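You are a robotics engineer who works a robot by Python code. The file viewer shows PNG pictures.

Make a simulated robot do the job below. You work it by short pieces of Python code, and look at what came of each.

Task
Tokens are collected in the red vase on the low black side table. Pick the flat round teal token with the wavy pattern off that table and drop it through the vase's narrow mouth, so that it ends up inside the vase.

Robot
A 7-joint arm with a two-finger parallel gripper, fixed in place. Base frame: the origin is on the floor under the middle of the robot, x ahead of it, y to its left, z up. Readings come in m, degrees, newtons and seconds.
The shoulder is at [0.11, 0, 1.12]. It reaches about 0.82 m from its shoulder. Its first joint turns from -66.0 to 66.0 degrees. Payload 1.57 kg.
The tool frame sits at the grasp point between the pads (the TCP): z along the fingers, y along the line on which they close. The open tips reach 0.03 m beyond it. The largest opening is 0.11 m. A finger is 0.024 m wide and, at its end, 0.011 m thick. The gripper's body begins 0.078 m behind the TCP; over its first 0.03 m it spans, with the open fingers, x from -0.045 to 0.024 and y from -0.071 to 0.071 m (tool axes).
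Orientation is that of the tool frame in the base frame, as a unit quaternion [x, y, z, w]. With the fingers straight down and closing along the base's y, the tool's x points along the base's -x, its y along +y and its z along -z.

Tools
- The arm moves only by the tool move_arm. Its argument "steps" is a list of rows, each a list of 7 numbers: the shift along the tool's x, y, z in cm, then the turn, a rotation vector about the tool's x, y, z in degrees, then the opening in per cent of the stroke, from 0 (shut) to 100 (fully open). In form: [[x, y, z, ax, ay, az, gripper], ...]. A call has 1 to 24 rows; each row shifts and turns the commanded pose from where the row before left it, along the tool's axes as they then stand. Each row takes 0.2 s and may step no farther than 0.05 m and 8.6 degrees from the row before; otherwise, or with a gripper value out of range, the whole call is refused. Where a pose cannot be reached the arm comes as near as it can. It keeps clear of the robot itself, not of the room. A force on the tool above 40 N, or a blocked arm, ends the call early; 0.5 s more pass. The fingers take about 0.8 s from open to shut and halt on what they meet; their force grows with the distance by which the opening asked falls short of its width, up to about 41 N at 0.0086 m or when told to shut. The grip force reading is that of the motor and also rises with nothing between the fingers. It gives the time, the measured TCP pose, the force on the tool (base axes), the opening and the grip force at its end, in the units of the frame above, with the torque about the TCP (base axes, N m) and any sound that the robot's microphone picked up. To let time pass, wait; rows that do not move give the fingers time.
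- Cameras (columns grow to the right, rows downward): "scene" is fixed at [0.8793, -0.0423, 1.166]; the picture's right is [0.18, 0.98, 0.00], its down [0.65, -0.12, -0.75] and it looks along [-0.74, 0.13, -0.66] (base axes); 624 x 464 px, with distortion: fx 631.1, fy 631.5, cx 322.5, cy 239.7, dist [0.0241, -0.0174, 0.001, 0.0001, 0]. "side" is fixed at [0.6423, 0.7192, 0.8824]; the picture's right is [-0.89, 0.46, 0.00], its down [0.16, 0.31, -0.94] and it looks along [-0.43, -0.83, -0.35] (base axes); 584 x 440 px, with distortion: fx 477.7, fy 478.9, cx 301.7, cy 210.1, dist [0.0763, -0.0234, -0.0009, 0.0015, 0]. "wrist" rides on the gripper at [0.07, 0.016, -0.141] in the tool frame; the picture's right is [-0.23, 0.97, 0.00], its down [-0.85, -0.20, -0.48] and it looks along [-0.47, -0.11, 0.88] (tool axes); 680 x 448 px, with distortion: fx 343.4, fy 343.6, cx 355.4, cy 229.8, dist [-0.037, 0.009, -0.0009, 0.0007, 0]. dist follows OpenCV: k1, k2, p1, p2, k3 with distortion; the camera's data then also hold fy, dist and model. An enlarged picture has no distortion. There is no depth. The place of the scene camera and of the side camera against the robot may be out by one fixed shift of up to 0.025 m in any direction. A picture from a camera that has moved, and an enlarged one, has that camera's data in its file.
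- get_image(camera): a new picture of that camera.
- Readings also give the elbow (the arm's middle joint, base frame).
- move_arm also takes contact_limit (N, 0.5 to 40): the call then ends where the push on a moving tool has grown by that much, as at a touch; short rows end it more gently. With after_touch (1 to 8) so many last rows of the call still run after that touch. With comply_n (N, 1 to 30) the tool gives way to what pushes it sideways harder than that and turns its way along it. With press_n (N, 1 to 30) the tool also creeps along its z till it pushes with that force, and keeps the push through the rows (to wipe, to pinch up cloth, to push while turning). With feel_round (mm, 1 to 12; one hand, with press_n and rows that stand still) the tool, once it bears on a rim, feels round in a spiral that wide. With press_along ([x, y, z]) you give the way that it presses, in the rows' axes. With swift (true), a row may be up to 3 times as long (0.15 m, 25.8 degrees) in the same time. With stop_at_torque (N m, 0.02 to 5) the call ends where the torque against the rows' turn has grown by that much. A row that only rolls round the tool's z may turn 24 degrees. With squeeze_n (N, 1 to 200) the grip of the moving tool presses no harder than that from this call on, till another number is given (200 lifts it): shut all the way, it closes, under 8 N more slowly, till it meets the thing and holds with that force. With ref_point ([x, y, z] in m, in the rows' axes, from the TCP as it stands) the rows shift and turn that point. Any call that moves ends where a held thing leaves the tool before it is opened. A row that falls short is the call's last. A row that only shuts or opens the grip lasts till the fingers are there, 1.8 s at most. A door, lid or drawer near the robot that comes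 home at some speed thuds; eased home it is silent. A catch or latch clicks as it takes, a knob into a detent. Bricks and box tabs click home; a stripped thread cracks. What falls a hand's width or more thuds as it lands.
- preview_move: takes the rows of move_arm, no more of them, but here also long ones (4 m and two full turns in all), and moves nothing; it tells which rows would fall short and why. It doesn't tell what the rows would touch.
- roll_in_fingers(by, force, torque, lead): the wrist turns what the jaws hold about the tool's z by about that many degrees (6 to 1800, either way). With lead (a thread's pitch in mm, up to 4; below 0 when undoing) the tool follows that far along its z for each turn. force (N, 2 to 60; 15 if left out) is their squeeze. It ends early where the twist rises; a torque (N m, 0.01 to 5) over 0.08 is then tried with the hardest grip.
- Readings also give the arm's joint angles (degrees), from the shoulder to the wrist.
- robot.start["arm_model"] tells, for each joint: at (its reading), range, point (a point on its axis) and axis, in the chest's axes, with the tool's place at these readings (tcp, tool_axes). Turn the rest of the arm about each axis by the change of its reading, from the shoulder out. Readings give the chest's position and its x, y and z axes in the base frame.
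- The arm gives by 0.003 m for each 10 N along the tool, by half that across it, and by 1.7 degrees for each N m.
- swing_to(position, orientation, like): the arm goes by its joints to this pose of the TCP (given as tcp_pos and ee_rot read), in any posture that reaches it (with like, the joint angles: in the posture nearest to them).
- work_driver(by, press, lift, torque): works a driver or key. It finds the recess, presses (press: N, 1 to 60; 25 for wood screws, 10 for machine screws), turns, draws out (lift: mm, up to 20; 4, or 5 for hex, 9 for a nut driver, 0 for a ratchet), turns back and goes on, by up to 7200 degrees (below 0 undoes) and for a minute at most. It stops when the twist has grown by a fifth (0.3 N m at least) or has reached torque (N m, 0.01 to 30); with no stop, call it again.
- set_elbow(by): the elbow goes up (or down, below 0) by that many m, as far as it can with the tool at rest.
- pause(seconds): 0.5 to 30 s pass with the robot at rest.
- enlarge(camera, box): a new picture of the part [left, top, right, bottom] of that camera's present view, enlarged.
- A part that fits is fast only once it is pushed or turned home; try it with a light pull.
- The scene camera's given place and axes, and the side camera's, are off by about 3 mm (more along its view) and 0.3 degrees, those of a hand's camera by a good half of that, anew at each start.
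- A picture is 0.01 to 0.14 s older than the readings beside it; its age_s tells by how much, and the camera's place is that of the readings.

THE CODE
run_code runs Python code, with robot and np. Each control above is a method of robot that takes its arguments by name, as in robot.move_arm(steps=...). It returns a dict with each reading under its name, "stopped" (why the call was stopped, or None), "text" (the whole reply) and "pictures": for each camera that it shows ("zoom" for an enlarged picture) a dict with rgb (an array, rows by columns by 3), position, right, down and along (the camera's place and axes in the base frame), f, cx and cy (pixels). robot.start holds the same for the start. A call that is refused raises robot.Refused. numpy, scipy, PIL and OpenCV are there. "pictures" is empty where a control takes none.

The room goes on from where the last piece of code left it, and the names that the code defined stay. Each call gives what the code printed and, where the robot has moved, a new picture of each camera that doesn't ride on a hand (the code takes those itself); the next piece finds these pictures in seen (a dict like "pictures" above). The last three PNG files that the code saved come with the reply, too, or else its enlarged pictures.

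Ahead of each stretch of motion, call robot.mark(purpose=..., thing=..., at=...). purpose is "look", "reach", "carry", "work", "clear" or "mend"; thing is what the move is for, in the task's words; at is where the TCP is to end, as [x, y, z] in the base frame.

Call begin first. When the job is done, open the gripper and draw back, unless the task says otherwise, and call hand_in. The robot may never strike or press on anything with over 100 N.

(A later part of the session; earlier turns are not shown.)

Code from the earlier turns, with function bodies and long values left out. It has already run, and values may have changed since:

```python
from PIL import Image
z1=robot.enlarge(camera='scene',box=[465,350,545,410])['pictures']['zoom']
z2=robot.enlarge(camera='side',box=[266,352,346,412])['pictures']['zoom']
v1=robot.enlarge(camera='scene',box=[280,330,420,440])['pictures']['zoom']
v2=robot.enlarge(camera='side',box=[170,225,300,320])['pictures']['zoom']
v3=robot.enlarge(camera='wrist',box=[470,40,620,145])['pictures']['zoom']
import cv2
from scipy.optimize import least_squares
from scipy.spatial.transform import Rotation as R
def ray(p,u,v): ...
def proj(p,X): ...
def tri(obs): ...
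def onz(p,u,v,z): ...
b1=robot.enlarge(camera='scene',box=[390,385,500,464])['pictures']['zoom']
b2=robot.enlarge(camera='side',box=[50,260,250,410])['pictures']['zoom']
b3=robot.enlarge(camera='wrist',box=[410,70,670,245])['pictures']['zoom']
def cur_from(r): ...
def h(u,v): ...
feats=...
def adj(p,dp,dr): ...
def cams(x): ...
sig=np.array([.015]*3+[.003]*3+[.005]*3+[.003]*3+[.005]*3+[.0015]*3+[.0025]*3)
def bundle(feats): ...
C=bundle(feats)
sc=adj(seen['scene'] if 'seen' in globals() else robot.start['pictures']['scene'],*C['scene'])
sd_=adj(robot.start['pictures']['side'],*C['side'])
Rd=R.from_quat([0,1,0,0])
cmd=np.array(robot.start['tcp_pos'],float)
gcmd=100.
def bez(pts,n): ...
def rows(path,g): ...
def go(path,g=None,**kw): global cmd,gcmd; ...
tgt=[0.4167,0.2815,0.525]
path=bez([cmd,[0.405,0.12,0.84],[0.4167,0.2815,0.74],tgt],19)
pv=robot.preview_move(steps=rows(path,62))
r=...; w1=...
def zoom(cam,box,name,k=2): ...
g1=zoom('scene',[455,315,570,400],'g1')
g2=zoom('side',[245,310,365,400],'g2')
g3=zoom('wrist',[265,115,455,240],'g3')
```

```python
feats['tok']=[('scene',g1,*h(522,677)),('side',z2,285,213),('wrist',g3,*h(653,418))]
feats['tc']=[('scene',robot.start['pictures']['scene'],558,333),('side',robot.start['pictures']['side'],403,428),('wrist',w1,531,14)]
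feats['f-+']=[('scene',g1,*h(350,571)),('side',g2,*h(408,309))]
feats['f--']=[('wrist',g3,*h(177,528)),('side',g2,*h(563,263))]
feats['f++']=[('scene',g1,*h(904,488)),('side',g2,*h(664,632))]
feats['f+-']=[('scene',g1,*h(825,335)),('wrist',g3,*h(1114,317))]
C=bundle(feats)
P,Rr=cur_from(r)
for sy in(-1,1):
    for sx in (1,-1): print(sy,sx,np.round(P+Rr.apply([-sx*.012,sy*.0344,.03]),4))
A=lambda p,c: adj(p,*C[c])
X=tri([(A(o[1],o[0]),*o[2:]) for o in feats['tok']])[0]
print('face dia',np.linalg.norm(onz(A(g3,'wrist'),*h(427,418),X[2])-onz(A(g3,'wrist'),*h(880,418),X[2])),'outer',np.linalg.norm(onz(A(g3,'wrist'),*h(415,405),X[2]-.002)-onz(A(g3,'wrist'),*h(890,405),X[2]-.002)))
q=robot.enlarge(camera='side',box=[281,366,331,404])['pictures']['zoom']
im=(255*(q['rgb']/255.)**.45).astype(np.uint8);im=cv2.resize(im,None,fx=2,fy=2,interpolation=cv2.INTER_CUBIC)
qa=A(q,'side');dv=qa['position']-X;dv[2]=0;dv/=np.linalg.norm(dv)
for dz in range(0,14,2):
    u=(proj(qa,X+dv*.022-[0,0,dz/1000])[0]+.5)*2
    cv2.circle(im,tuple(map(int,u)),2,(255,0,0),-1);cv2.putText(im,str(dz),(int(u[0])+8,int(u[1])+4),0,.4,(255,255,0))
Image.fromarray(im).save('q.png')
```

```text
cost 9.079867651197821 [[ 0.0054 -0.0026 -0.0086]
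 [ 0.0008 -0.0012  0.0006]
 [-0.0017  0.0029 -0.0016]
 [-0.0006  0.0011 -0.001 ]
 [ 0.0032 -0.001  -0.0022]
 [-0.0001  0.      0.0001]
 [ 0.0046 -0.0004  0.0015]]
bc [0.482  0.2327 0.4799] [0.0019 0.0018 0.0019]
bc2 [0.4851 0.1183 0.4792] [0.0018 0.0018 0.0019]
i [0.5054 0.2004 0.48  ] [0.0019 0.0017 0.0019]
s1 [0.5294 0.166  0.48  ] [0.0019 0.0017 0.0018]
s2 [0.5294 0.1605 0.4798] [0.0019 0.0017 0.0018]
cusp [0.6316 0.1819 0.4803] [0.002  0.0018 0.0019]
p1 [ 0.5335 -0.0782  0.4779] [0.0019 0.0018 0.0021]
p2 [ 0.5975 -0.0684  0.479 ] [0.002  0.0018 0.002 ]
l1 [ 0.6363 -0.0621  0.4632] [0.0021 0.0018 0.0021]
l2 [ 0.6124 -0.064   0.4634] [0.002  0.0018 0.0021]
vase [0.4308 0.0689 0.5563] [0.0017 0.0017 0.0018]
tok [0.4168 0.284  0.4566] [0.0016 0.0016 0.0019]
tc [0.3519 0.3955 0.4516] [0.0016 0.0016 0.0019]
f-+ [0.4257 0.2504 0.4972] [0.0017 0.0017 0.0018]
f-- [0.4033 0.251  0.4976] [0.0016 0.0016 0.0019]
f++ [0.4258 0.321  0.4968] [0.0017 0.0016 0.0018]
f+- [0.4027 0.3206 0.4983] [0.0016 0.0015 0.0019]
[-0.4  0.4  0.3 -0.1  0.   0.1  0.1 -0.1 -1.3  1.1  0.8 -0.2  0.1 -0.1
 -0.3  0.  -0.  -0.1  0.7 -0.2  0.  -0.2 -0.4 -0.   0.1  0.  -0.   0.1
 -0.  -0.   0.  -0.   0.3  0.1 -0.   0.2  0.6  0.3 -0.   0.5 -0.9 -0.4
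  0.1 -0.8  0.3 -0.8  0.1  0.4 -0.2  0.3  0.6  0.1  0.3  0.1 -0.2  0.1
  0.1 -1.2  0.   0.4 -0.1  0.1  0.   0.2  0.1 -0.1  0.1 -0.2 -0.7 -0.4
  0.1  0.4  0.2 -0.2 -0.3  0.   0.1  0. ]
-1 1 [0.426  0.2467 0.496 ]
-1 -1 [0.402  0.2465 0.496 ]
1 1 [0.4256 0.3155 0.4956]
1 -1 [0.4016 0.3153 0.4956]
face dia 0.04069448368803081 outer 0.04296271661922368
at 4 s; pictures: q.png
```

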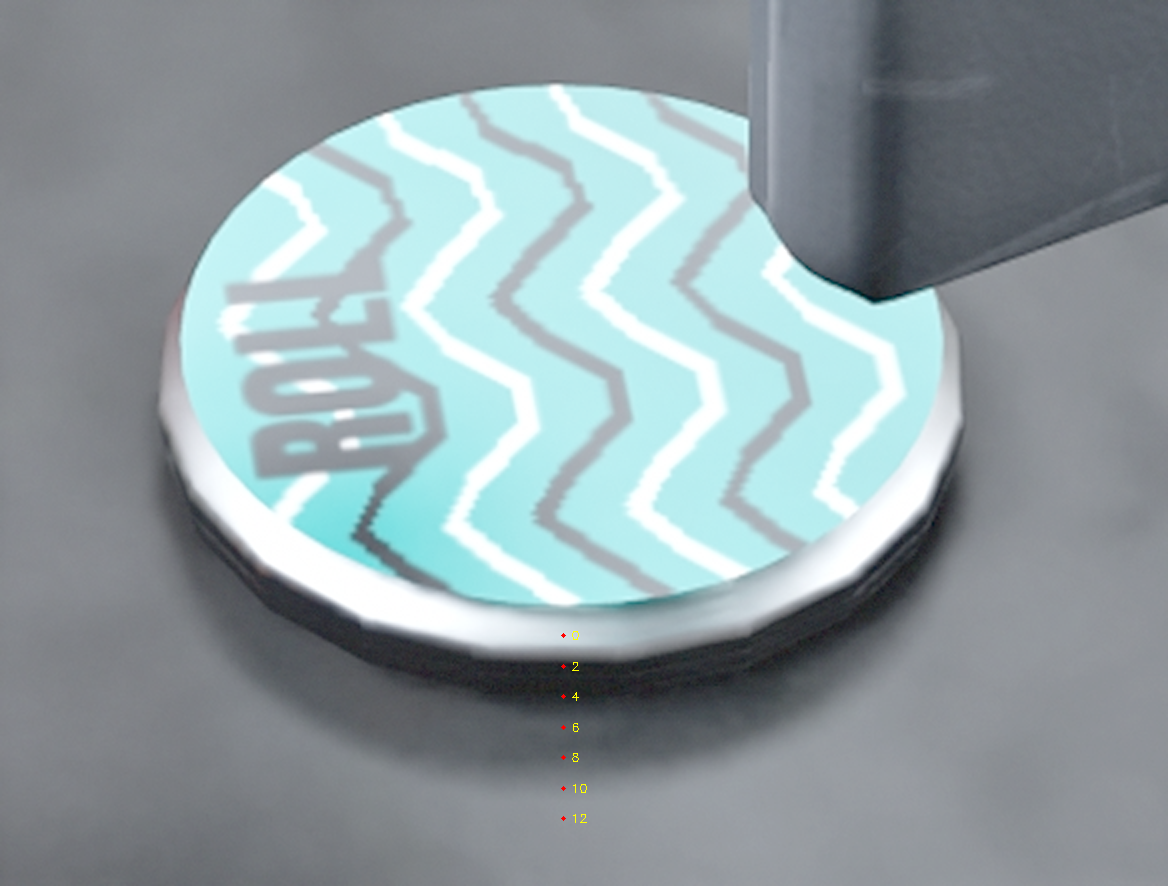

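```python
grasp=cmd+np.array([0.0022,-0.0017,-0.0448])
robot.mark(purpose='reach',thing='teal token',at=list(grasp))
fr=np.array([4,9,14,19,24,29,33.5,37.5,40.5,42.5,43.8,44.8])/44.8
path=cmd+np.stack([np.minimum(1,fr*1.6)*.0022,np.minimum(1,fr*1.6)*-.0017,fr*-.0448],1)
r=go(path,55,contact_limit=4)
g1=zoom('scene',[455,335,555,410],'g1');g2=zoom('side',[255,340,355,415],'g2');g3=zoom('wrist',[265,115,455,240],'g3')
```

```text
t: 6.7
tcp_pos: [0.4173, 0.2795, 0.4849]
ee_rot: [0.001, 1.0, 0.001, -0.001]
contact_force: [0.1, 0.0, -0.5]
torque: [0.0, 0.03, -0.01]
grip_width: 0.0627
finger_force: 0.1
joint angles: [-39.2, 118.2, 19.6, 44.3, -47.9, 23.3, 75.2]
elbow: [0.3272, 0.1852, 0.9383]
out of reach, approached as far as the arm can: row 10 (row 10: joint 2 at its end (1 is at the shoulder); short by 0.003 m and 0.0 degrees)
joints allow a turn about the tool's z of: [100.0, -260.0]
chest position: [0.1097, -0.0003, 1.1206]
chest axes: [[1.0, 0.0, 0.0], [0.0, 1.0, 0.0], [0.0, 0.0, 1.0]]
at 7 s; pictures: scene, side, g1.png, g2.png, g3.png
```

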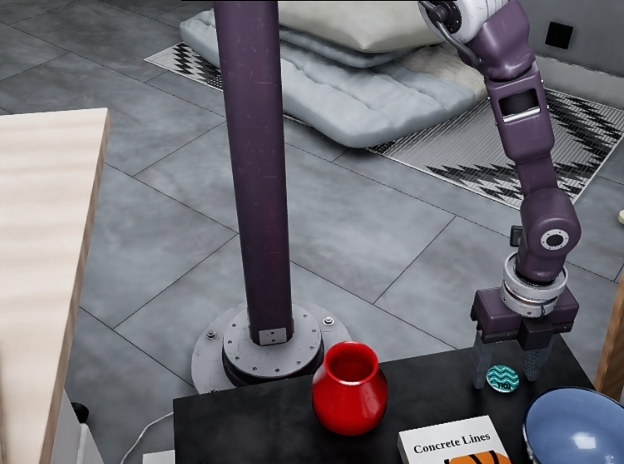

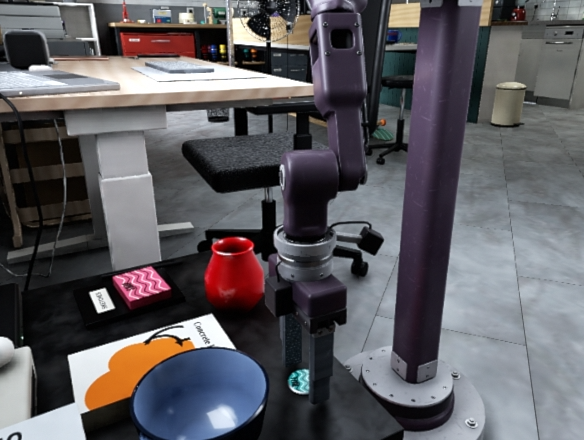

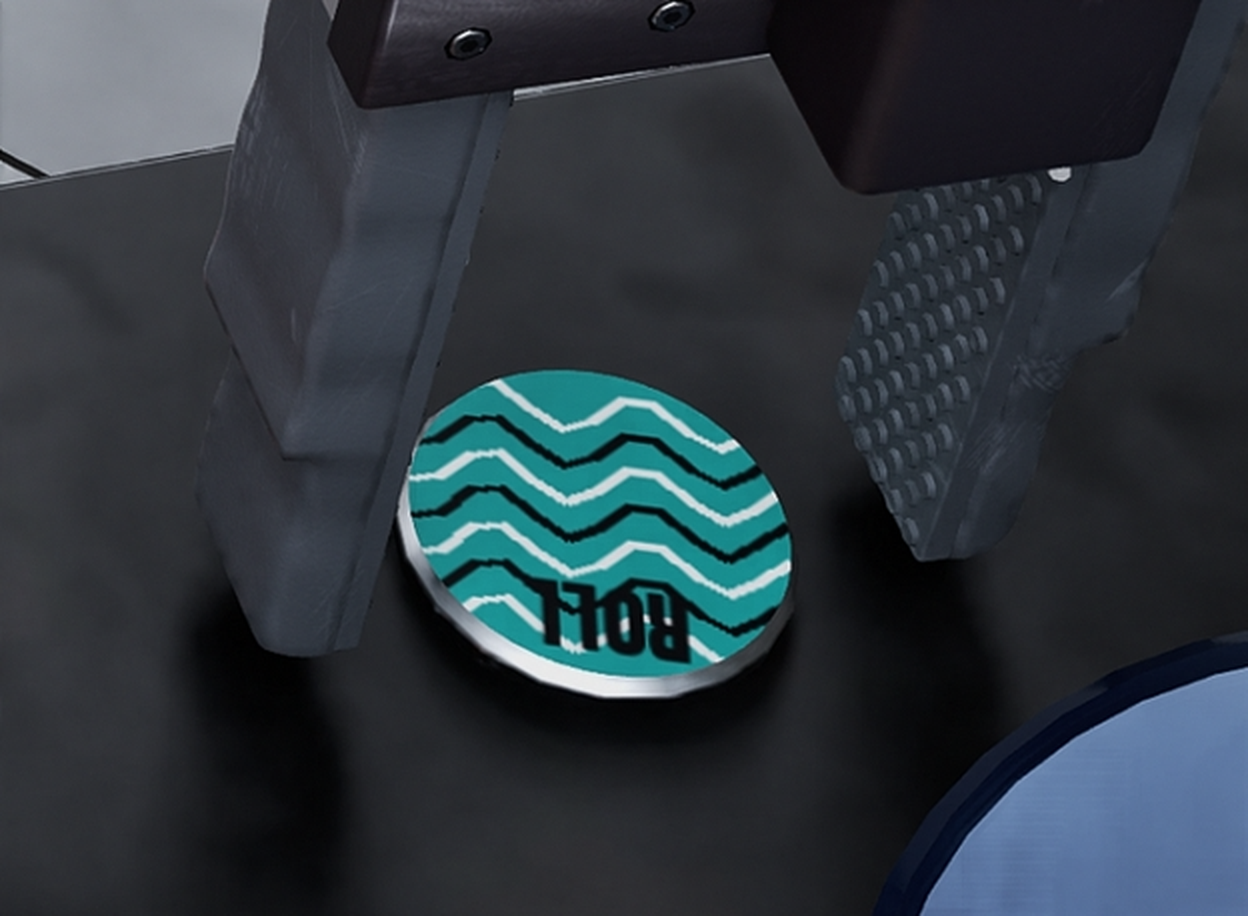

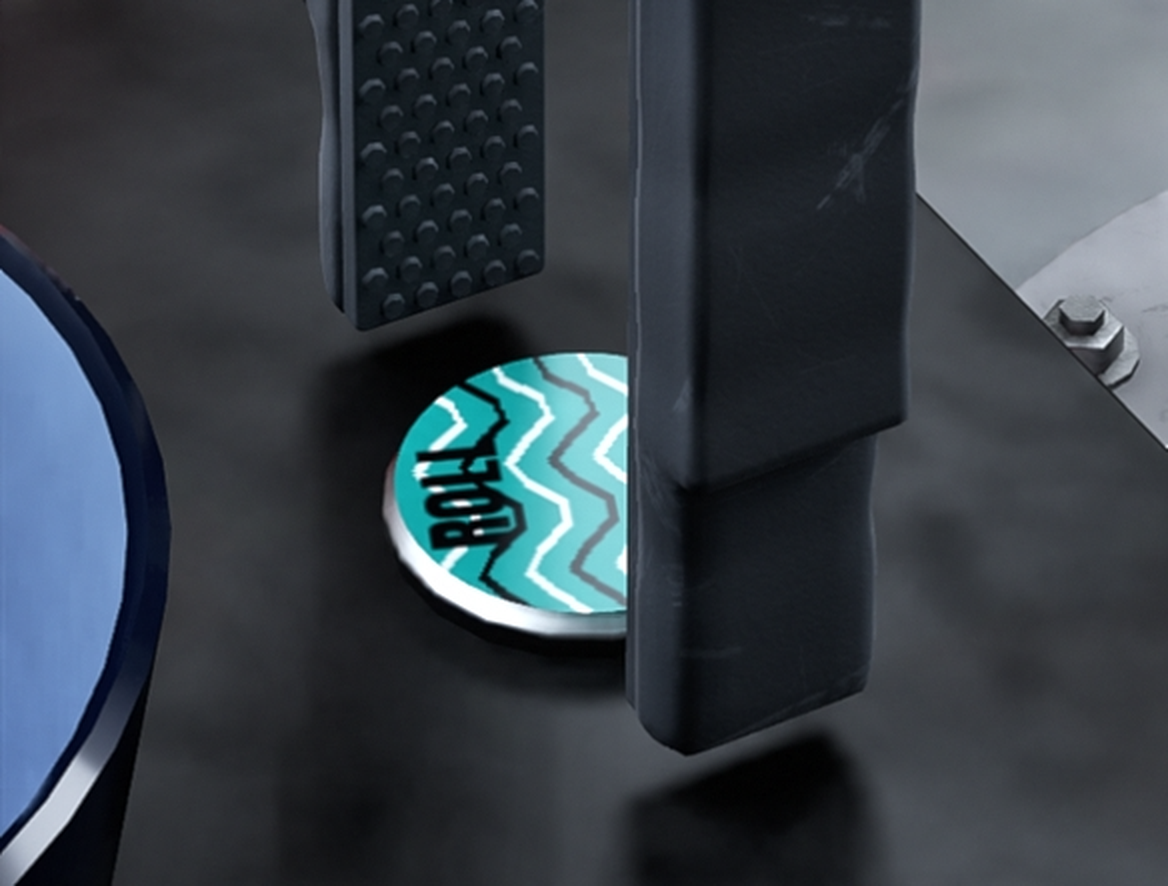

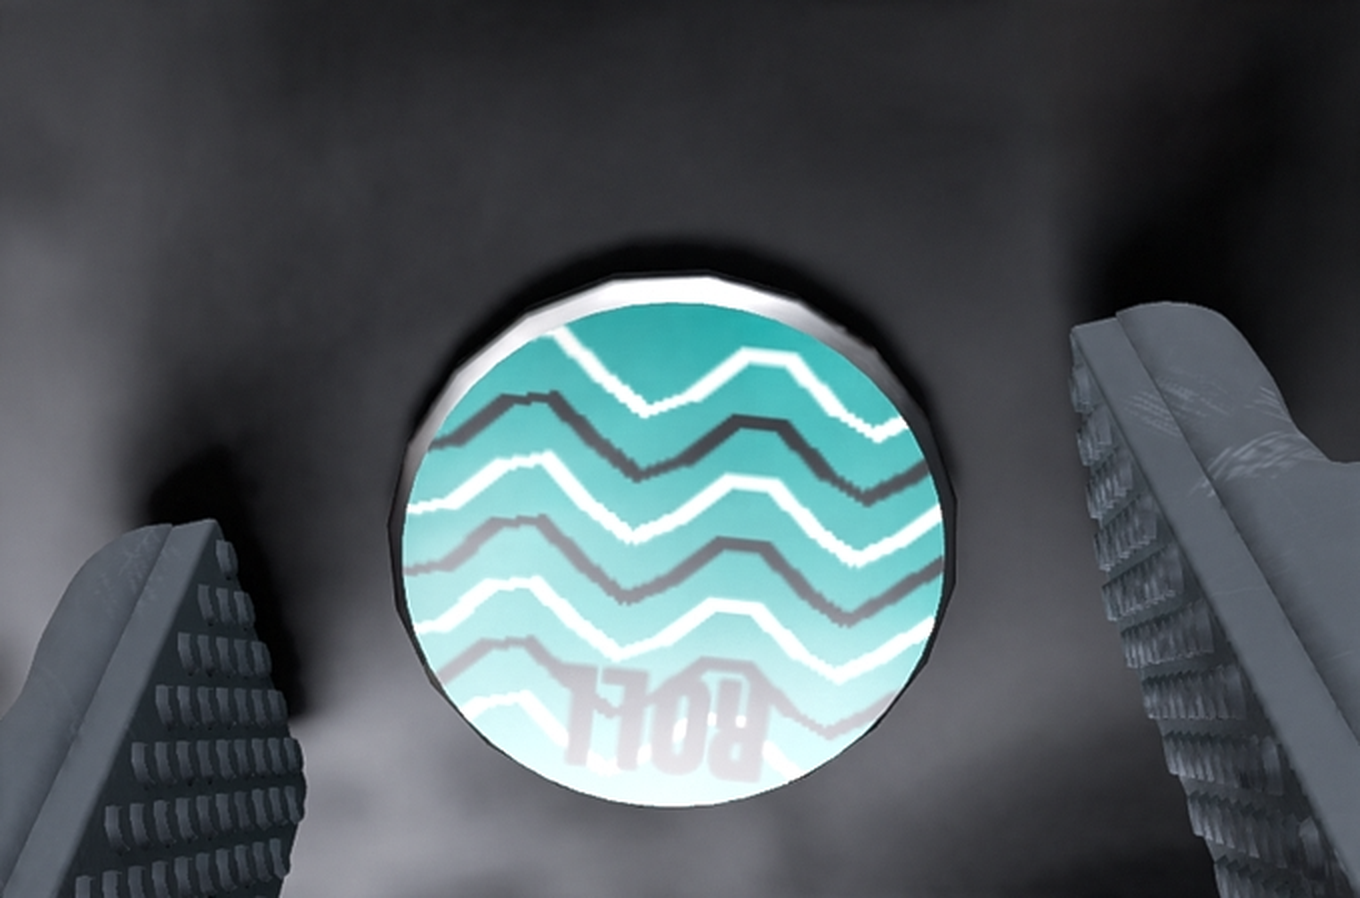

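```python
F=[tri([(A(g1,'scene'),*h(357,648)),(A(g2,'side'),*h(358,331))]),
tri([(A(g3,'wrist'),*h(216,519)),(A(g2,'side'),*h(544,273))]),
tri([(A(g1,'scene'),*h(919,562)),(A(g2,'side'),*h(627,697))]),
tri([(A(g1,'scene'),*h(834,390)),(A(g3,'wrist'),*h(1071,327))])]
for f in F: print(f)
print(np.mean([f[0] for f in F],0))
print('tok',tri([(A(g1,'scene'),*h(600,524)),(A(z2,'side'),285,213),(A(g3,'wrist'),*h(673,554))]))
for ay in (0,1,-1,-1.5,-2,-3,-4):
    print(ay,(Rd*R.from_rotvec([0,ay,0],degrees=True)).apply([0,0,1]).round(3),robot.preview_move(steps=[[0,0,.1,0,ay/5,0,55]]*5)['text'])
print(robot.preview_move(steps=[[0,0,0,0,0,0,55]]))
```

```text
(array([0.42831576, 0.25103331, 0.45743928]), [0.0002, 0.0002])
(array([0.40514836, 0.25124686, 0.45696395]), [0.0001, 0.0001])
(array([0.42873484, 0.31546696, 0.45783516]), [0.0001, 0.0001])
(array([0.40504093, 0.31535757, 0.45791715]), [0.0005, 0.0005])
[0.41680997 0.28327617 0.45753888]
tok (array([0.41641381, 0.28358123, 0.45607293]), [0.0004, 0.0003, 0.0004])
0 [ 0.  0. -1.] every row is in reach
1 [-0.017  0.    -1.   ] would fall short: row 3 (row 3: joint 2 at its end (1 is at the shoulder); short by 0.003 m and 1.0 degrees; no clear posture reaches the last pose from here; it does with the tool turned by [11.0, -11.0, 0.0] degrees about the base axes)
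-1 [ 0.017  0.    -1.   ] every row is in reach
-1.5 [ 0.026  0.    -1.   ] every row is in reach
-2 [ 0.035  0.    -0.999] every row is in reach
-3 [ 0.052  0.    -0.999] every row is in reach
-4 [ 0.07   0.    -0.998] every row is in reach
{'stopped': None, 'text': 'every row is in reach', 'every row is in reach': '', 'pictures': {}}
at 7 s; pictures: scene, side
```

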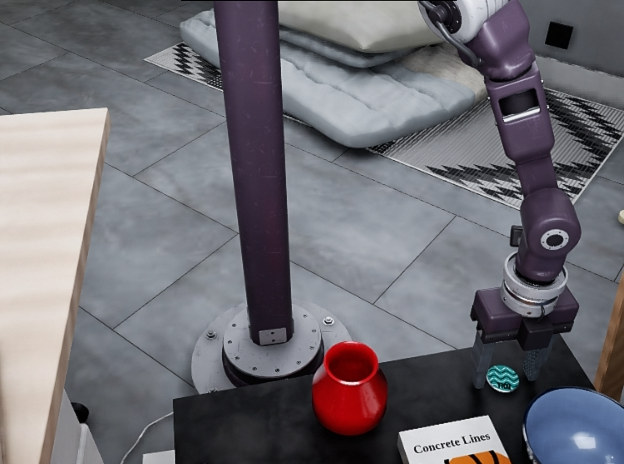

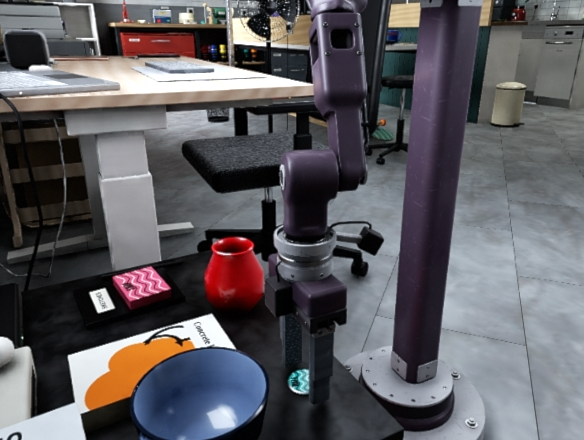

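```python
M=robot.start['arm_model']
def fk(q):
    p=np.array(M['tcp']);Rm=np.array(M['tool_axes']).T
    for i in range(6,-1,-1):
        a=np.array(M['axis'][i]);a/=np.linalg.norm(a)
        Ri=R.from_rotvec(a*np.radians(q[i]-M['at'][i])).as_matrix();o=np.array(M['point'][i])
        p=o+Ri@(p-o);Rm=Ri@Rm
    return p+np.array(r['chest position']),Rm
q0=np.array(r['joint angles']);p0,Rm0=fk(q0);print(p0,Rm0.round(3))
from scipy.optimize import minimize
for ay in (0,-1,-1.5,-2,-3):
    Rt=Rm0@R.from_rotvec([0,ay,0],degrees=True).as_matrix()
    def con(q):
        p,Rm=fk(q);return np.r_[(p-p0)[:2]*1000,R.from_matrix(Rt.T@Rm).as_rotvec(degrees=True)]
    s=minimize(lambda q:fk(q)[0][2]*1000,np.minimum(q0,118),constraints={'type':'eq','fun':con},bounds=M['range'],method='SLSQP',options={'maxiter':500})
    print(ay,round(s.fun-p0[2]*1000,1),s.x.round(1))
for ay in (0,-1,-2,-3):
    print(ay,robot.preview_move(steps=[[0,0,.1,0,ay/4,0,55]]*4+[[0,0,.1,0,0,0,55]]*14)['text'][:130])
```

```text
[0.41653458 0.27947119 0.48568089] [[-1.     0.001 -0.002]
 [ 0.001  1.     0.001]
 [ 0.002  0.001 -1.   ]]
0 0.6 [-39.3 118.   19.2  44.6 -47.4  23.1  75.1]
-1 -1.4 [-39.8 118.   18.   45.7 -49.8  21.4  78.7]
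-1.5 -2.4 [-40.1 118.   17.3  46.3 -51.1  20.6  80.7]
-2 -3.3 [-40.3 118.   16.7  46.9 -52.4  19.8  82.7]
-3 -5.1 [-40.9 118.   15.2  48.  -55.4  18.2  87.1]
0 would fall short: row 9 (row 9: joint 2 at its end (1 is at the shoulder); short by 0.003 m and 0.0 degrees; no clear posture reac
-1 every row is in reach
-2 every row is in reach
-3 every row is in reach
at 7 s; pictures: scene, side
```

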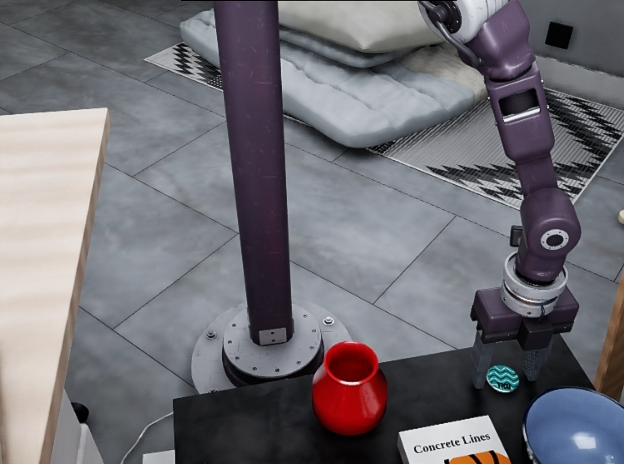

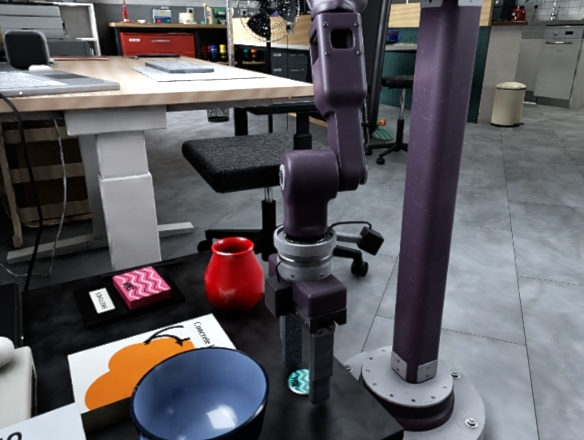

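```python
for ay in (0,-.25,-.5,-1,-2,-3,-4):
    print(ay,robot.preview_move(steps=[[0,0,.1,0,ay/4,0,55]]*4+[[0,0,.2,0,0,0,55]]*20)['text'][:250])
for d in (.2,.4,.6,.8,1,1.5,2):
    print(d,[robot.preview_move(steps=[[0,0,d,0,ay,0,55]])['text'][:110] for ay in (0,-3)])
```

```text
0 would fall short: row 7, 11, 17, 19, 24 (row 7: joint 2 at its end (1 is at the shoulder); short by 0.003 m and 0.0 degrees; no clear posture reaches the last pose from here)
-0.25 would fall short: row 7, 11, 17, 19, 24 (row 7: joint 2 at its end (1 is at the shoulder); short by 0.003 m and 0.0 degrees; no clear posture reaches the last pose from here)
-0.5 would fall short: row 7, 11, 17, 19, 24 (row 7: joint 2 at its end (1 is at the shoulder); short by 0.003 m and 0.0 degrees; no clear posture reaches the last pose from here)
-1 would fall short: row 5, 7, 11, 17, 19, 21, 24 (row 5: joint 2 at its end (1 is at the shoulder); short by 0.004 m and 0.0 degrees; no clear posture reaches the last pose from here)
-2 would fall short: row 7, 9, 11, 13, 17, 19, 21, 24 (row 7: joint 2 at its end (1 is at the shoulder); short by 0.003 m and 0.0 degrees; no clear posture reaches the last pose from here)
-3 would fall short: row 8, 10, 12, 16, 18, 20, 22, 24 (row 8: joint 2 at its end (1 is at the shoulder); short by 0.003 m and 0.0 degrees; no clear posture reaches the last pose from here)
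-4 would fall short: row 9, 11, 13, 17, 21, 24 (row 9: joint 2 at its end (1 is at the shoulder); short by 0.003 m and 0.0 degrees; no clear posture reaches the last pose from here)
0.2 ['every row is in reach', 'every row is in reach']
0.4 ['every row is in reach', 'every row is in reach']
0.6 ['would fall short: row 1 (row 1: joint 2 at its end (1 is at the shoulder); short by 0.005 m and 0.0 degrees; n', 'every row is in reach']
0.8 ['would fall short: row 1 (row 1: joint 2 at its end (1 is at the shoulder); short by 0.007 m and 0.0 degrees; n', 'every row is in reach']
1 ['would fall short: row 1 (row 1: joint 2 at its end (1 is at the shoulder); short by 0.009 m and 0.0 degrees; n', 'would fall short: row 1 (row 1: joint 2 at its end (1 is at the shoulder); short by 0.006 m and 1.0 degrees; n']
1.5 ['would fall short: row 1 (row 1: joint 2 at its end (1 is at the shoulder); short by 0.014 m and 0.0 degrees; n', 'would fall short: row 1 (row 1: joint 2 at its end (1 is at the shoulder); short by 0.013 m and 2.0 degrees; n']
2 ['would fall short: row 1 (row 1: joint 2 at its end (1 is at the shoulder); short by 0.019 m and 0.0 degrees; n', 'would fall short: row 1 (row 1: joint 2 at its end (1 is at the shoulder); short by 0.018 m and 3.0 degrees; n']
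at 7 s; pictures: scene, side
```

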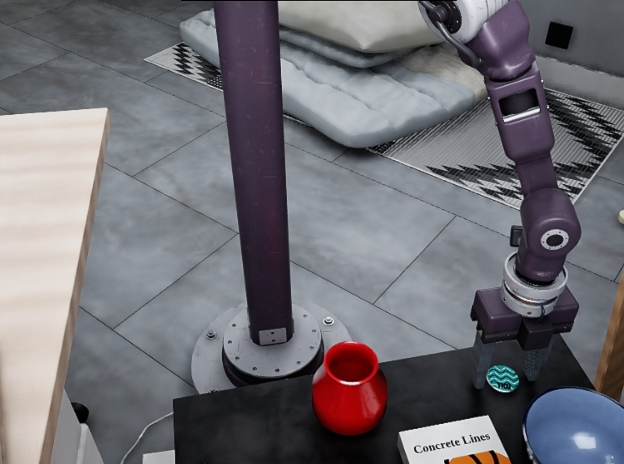

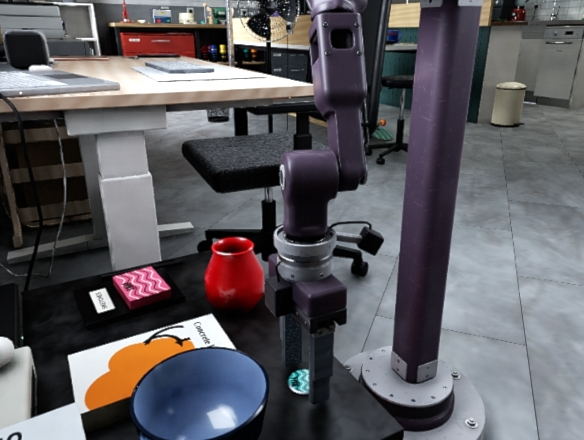

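```python
robot.mark(purpose='reach',thing='teal token',at=[0.4155,0.2795,0.480])
st=[[.01,0,.05,0,-.7,54],[.01,0,.09,0,-.8,52],[.01,0,.10,0,-.8,50],[.01,0,.10,0,-.7,48],[0,0,.09,0,0,48],[0,0,.07,0,0,48]]
r=robot.move_arm(steps=st,ref_point=[0,0,0.03],contact_limit=3);print(r['text'])
g1=zoom('scene',[455,335,555,410],'g1');g2=zoom('side',[255,340,355,415],'g2');g3=zoom('wrist',[265,115,455,240],'g3')
```

```text
Traceback (most recent call last):
  File "code13", line 3, in <module>
    r=robot.move_arm(steps=st,ref_point=[0,0,0.03],contact_limit=3);print(r['text'])
Refused: a row must be a list of 7 entries
at 7 s; pictures: none, as the robot has not moved
```

```python
st=[s[:5]+[0]+s[5:] for s in st];print(st)
r=robot.move_arm(steps=st,ref_point=[0,0,0.03],contact_limit=3);print(r['text'])
g1=zoom('scene',[455,335,555,410],'g1');g2=zoom('side',[255,340,355,415],'g2');g3=zoom('wrist',[265,115,455,240],'g3')
```

```text
[[0.01, 0, 0.05, 0, -0.7, 0, 54], [0.01, 0, 0.09, 0, -0.8, 0, 52], [0.01, 0, 0.1, 0, -0.8, 0, 50], [0.01, 0, 0.1, 0, -0.7, 0, 48], [0, 0, 0.09, 0, 0, 0, 48], [0, 0, 0.07, 0, 0, 0, 48]]
t: 8.6
tcp_pos: [0.4152, 0.2794, 0.4805]
ee_rot: [0.001, 1.0, -0.001, 0.028]
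contact_force: [1.1, 0.6, 0.2]
torque: [0.0, 0.05, 0.03]
grip_width: 0.0515
finger_force: 0.0
joint angles: [-43.8, 117.4, 10.7, 48.2, -45.6, 16.2, 82.9]
elbow: [0.3126, 0.203, 0.9413]
joints allow a turn about the tool's z of: [100.0, -270.0]
chest position: [0.1097, -0.0003, 1.1206]
chest axes: [[1.0, 0.0, 0.0], [0.0, 1.0, 0.0], [0.0, 0.0, 1.0]]
at 9 s; pictures: scene, side, g1.png, g2.png, g3.png
```

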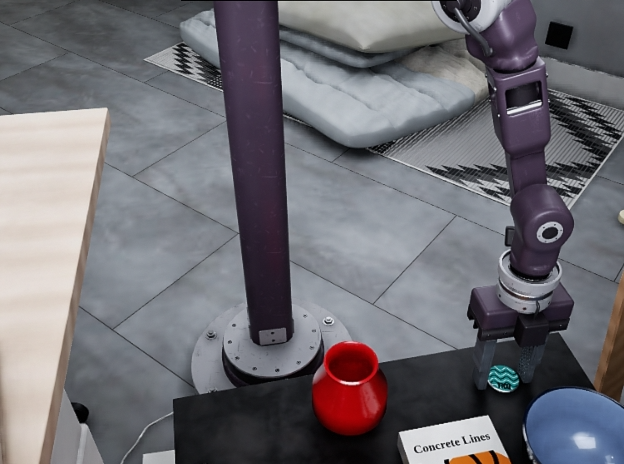

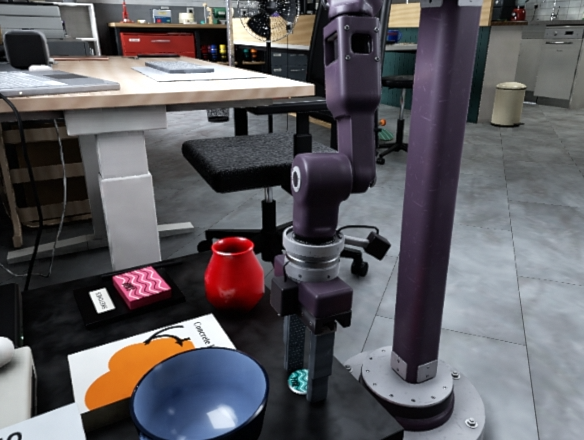

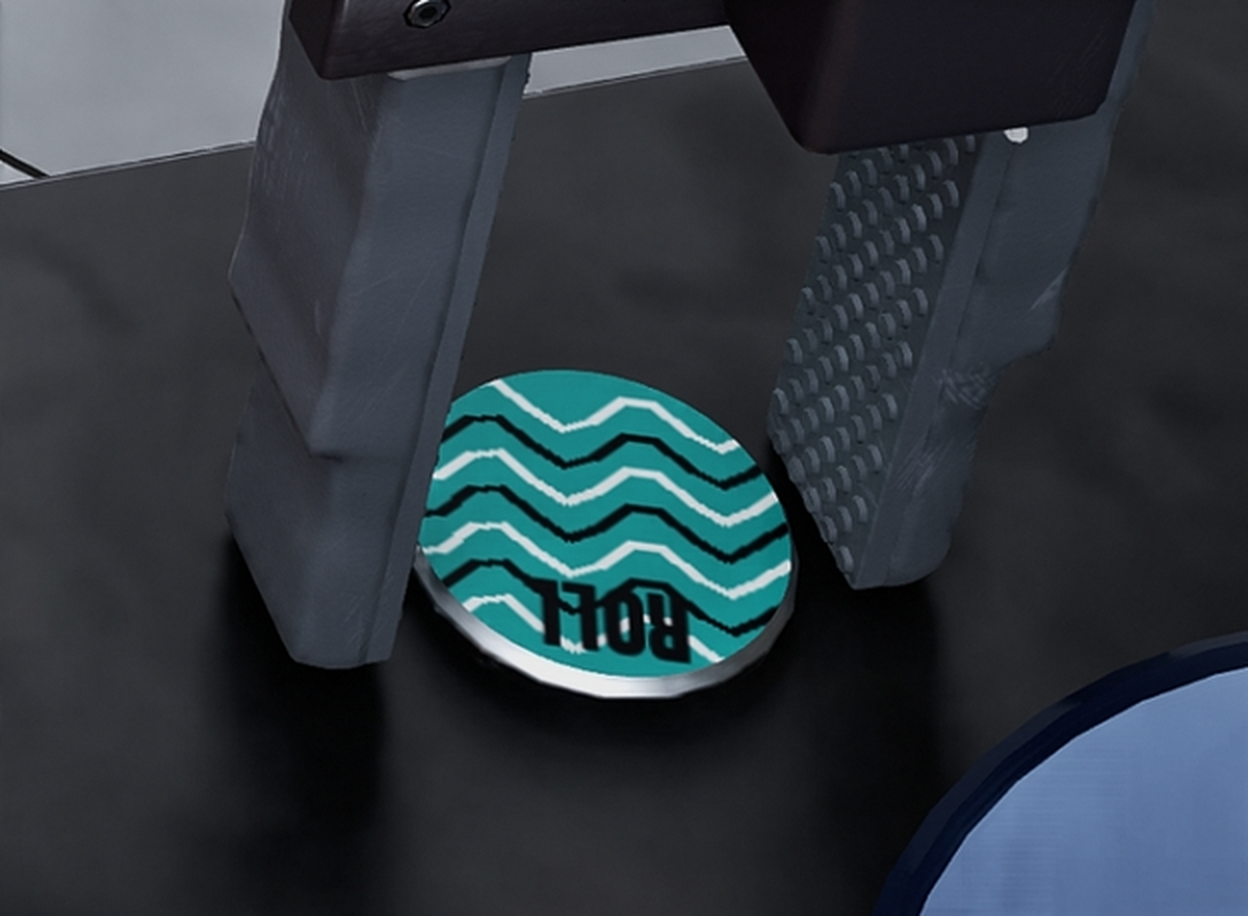

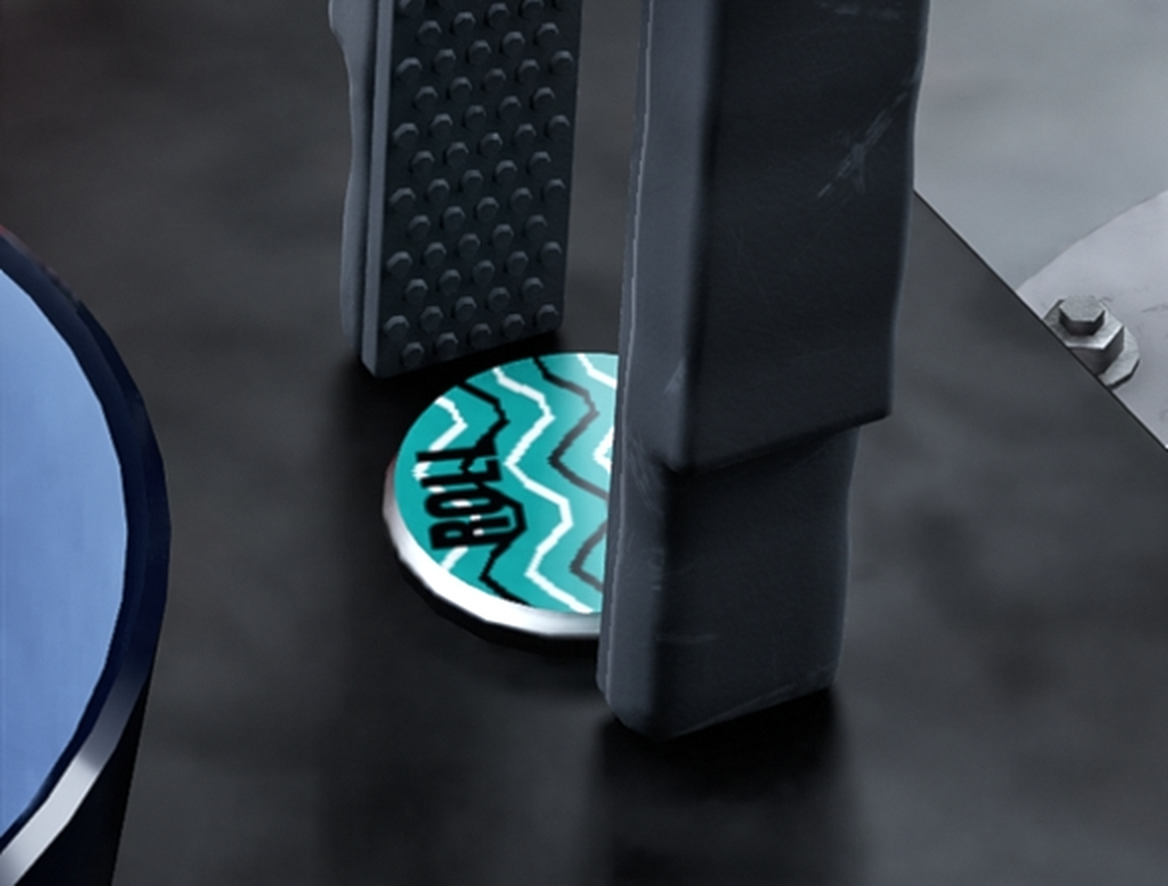

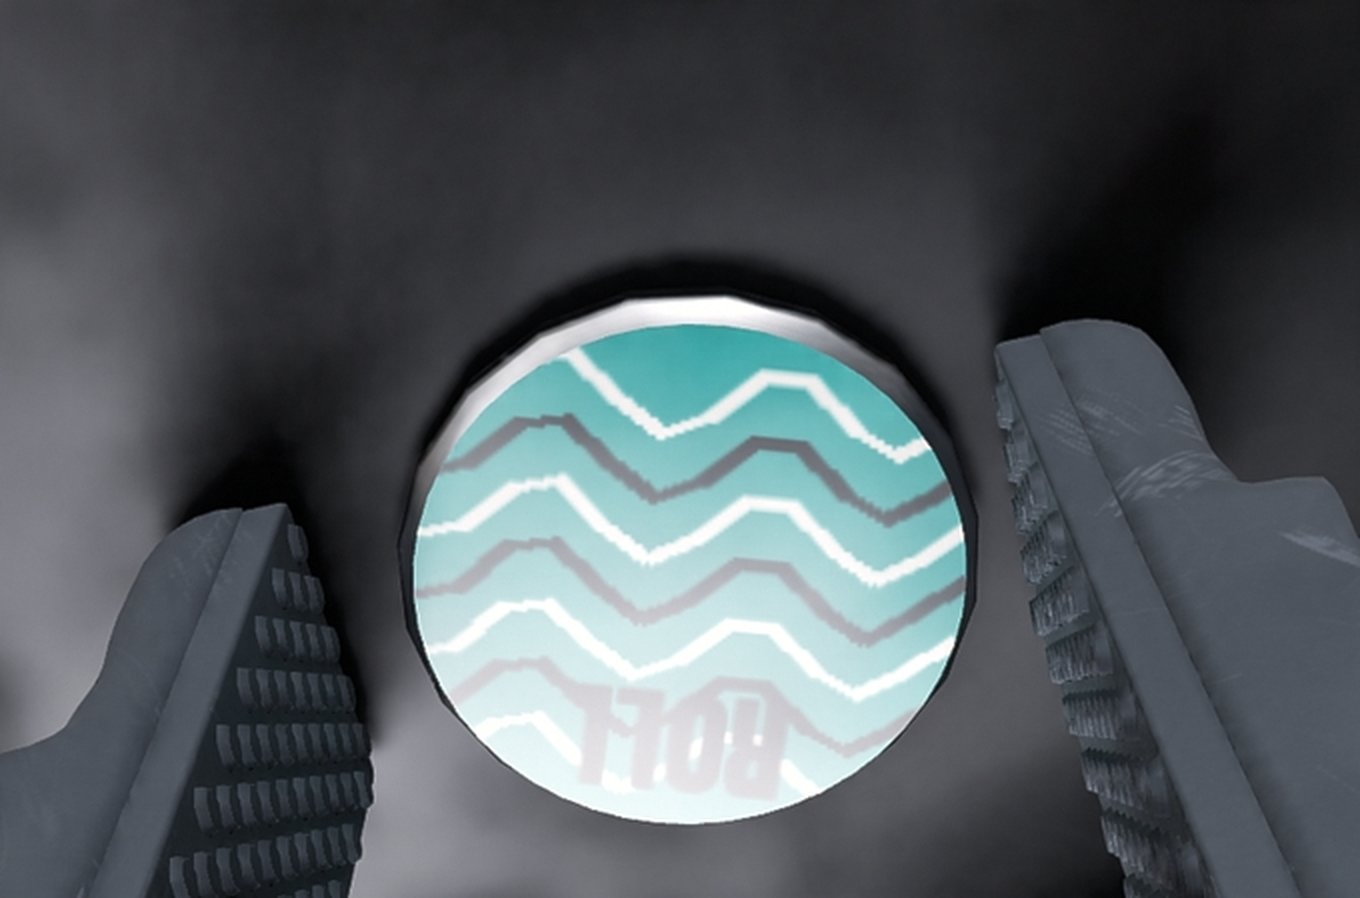

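```python
F=[tri([(A(g1,'scene'),*h(389,660)),(A(g2,'side'),*h(378,379))]),
tri([(A(g3,'wrist'),*h(285,502)),(A(g2,'side'),*h(562,329))]),
tri([(A(g1,'scene'),*h(855,590)),(A(g2,'side'),*h(598,681))]),
tri([(A(g1,'scene'),*h(768,425)),(A(g3,'wrist'),*h(996,344))])]
for f in F: print(f)
Fm=np.mean([f[0] for f in F],0);print(Fm)
if Fm[2]<0.4535:
    r=robot.move_arm(steps=[[0,0,0,0,0,0,0]],squeeze_n=12);print(r['text'])
    g1=zoom('scene',[455,335,555,410],'g1',1);g2=zoom('side',[255,340,355,415],'g2',1);g3=zoom('wrist',[265,115,455,240],'g3',1)
```

```text
(array([0.42802833, 0.25540845, 0.45386895]), [0.0001, 0.0001])
(array([0.40490418, 0.25502064, 0.45186594]), [0.0002, 0.0002])
(array([0.42862961, 0.30879826, 0.4544175 ]), [0.0, 0.0])
(array([0.40493804, 0.30850934, 0.45307663]), [0.0006, 0.0006])
[0.41662504 0.28193418 0.45330726]
t: 9.6
tcp_pos: [0.4152, 0.2794, 0.4805]
ee_rot: [0.001, 1.0, -0.001, 0.028]
contact_force: [0.7, -1.3, -0.6]
mean force: [-0.21, -0.11, 0.23]
torque: [0.03, 0.01, 0.01]
grip_width: 0.0428
finger_force: 9.6
joint angles: [-43.8, 117.4, 10.7, 48.2, -45.6, 16.2, 82.9]
elbow: [0.3126, 0.203, 0.9413]
joints allow a turn about the tool's z of: [100.0, -270.0]
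chest position: [0.1097, -0.0003, 1.1206]
chest axes: [[1.0, 0.0, 0.0], [0.0, 1.0, 0.0], [0.0, 0.0, 1.0]]
at 10 s; pictures: scene, side, g1.png, g2.png, g3.png
```

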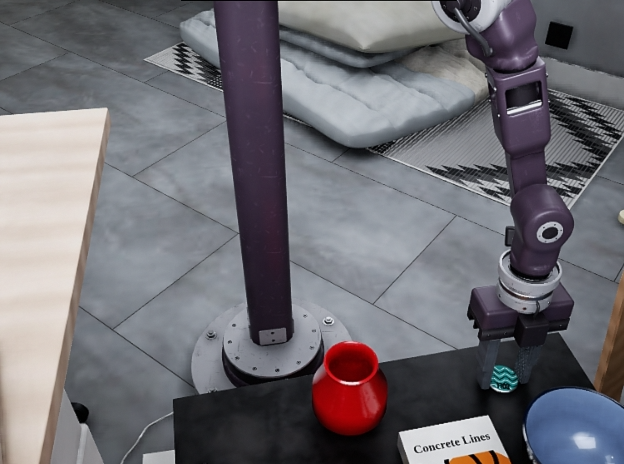

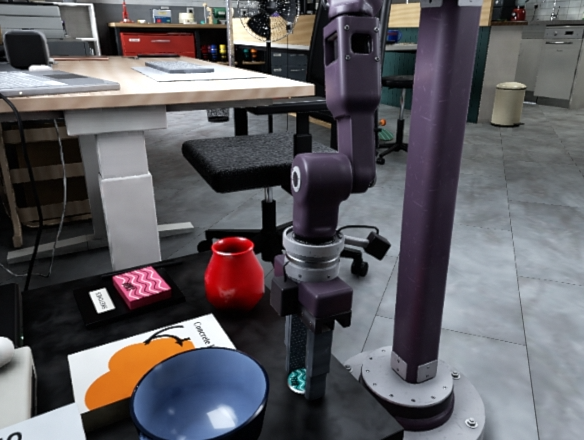

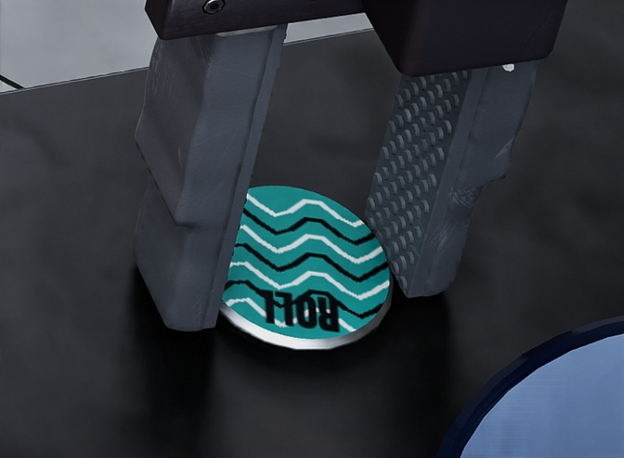

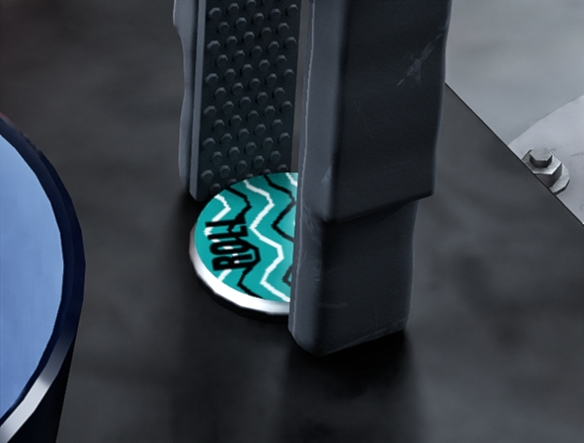

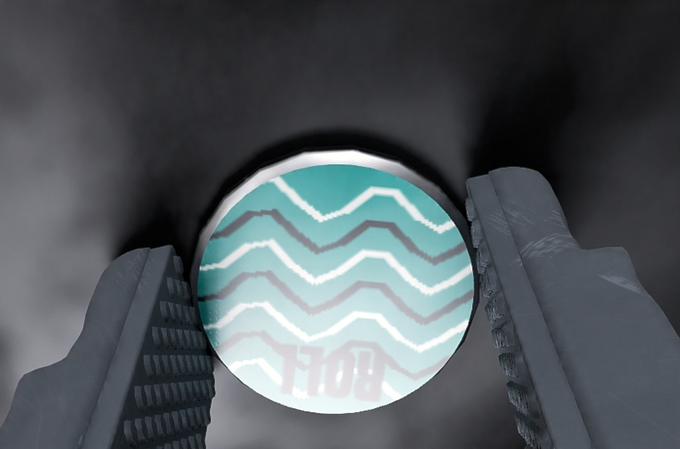

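```python
Rd=R.from_quat([0,1,0,0])*R.from_rotvec([0,-3,0],degrees=True)
cmd=np.array(r['tcp_pos'],float);gcmd=0.
tgt=cmd+[0.0142,-0.2131,0.105+0.018]
path=bez([cmd,cmd+[0,0,0.14],tgt+[0,0.05,0.05],tgt],18);print(path.round(3))
pv=robot.preview_move(steps=rows(path,0));print(pv['text'])
if 'every row is in reach' in pv['text']:
    robot.mark(purpose='carry',thing='teal token',at=list(tgt-[0,0,0.016]))
    r=go(path)
    g1=zoom('scene',[300,315,400,390],'g1');g2=zoom('side',[185,195,285,270],'g2');g3=zoom('wrist',[265,115,455,240],'g3')
```

```text
[[0.415 0.279 0.483]
 [0.415 0.279 0.49 ]
 [0.415 0.278 0.503]
 [0.416 0.275 0.52 ]
 [0.416 0.267 0.541]
 [0.417 0.257 0.56 ]
 [0.418 0.243 0.578]
 [0.42  0.227 0.593]
 [0.421 0.208 0.605]
 [0.423 0.188 0.615]
 [0.424 0.167 0.621]
 [0.426 0.145 0.625]
 [0.427 0.123 0.625]
 [0.428 0.101 0.622]
 [0.429 0.085 0.616]
 [0.429 0.074 0.61 ]
 [0.429 0.068 0.605]
 [0.429 0.066 0.603]]
every row is in reach
t: 13.4
tcp_pos: [0.4294, 0.0653, 0.6042]
ee_rot: [0.001, 1.0, 0.0, 0.028]
contact_force: [-0.5, 0.4, 0.4]
torque: [0.04, 0.02, 0.04]
grip_width: 0.0428
finger_force: 9.3
joint angles: [-36.7, 96.5, -20.3, 107.7, -35.6, -32.3, 71.2]
elbow: [0.3808, 0.191, 1.0579]
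joints allow a turn about the tool's z of: [280.0, -280.0]
chest position: [0.1097, -0.0003, 1.1206]
chest axes: [[1.0, 0.0, 0.0], [0.0, 1.0, 0.0], [0.0, 0.0, 1.0]]
at 13 s; pictures: scene, side, g1.png, g2.png, g3.png
```

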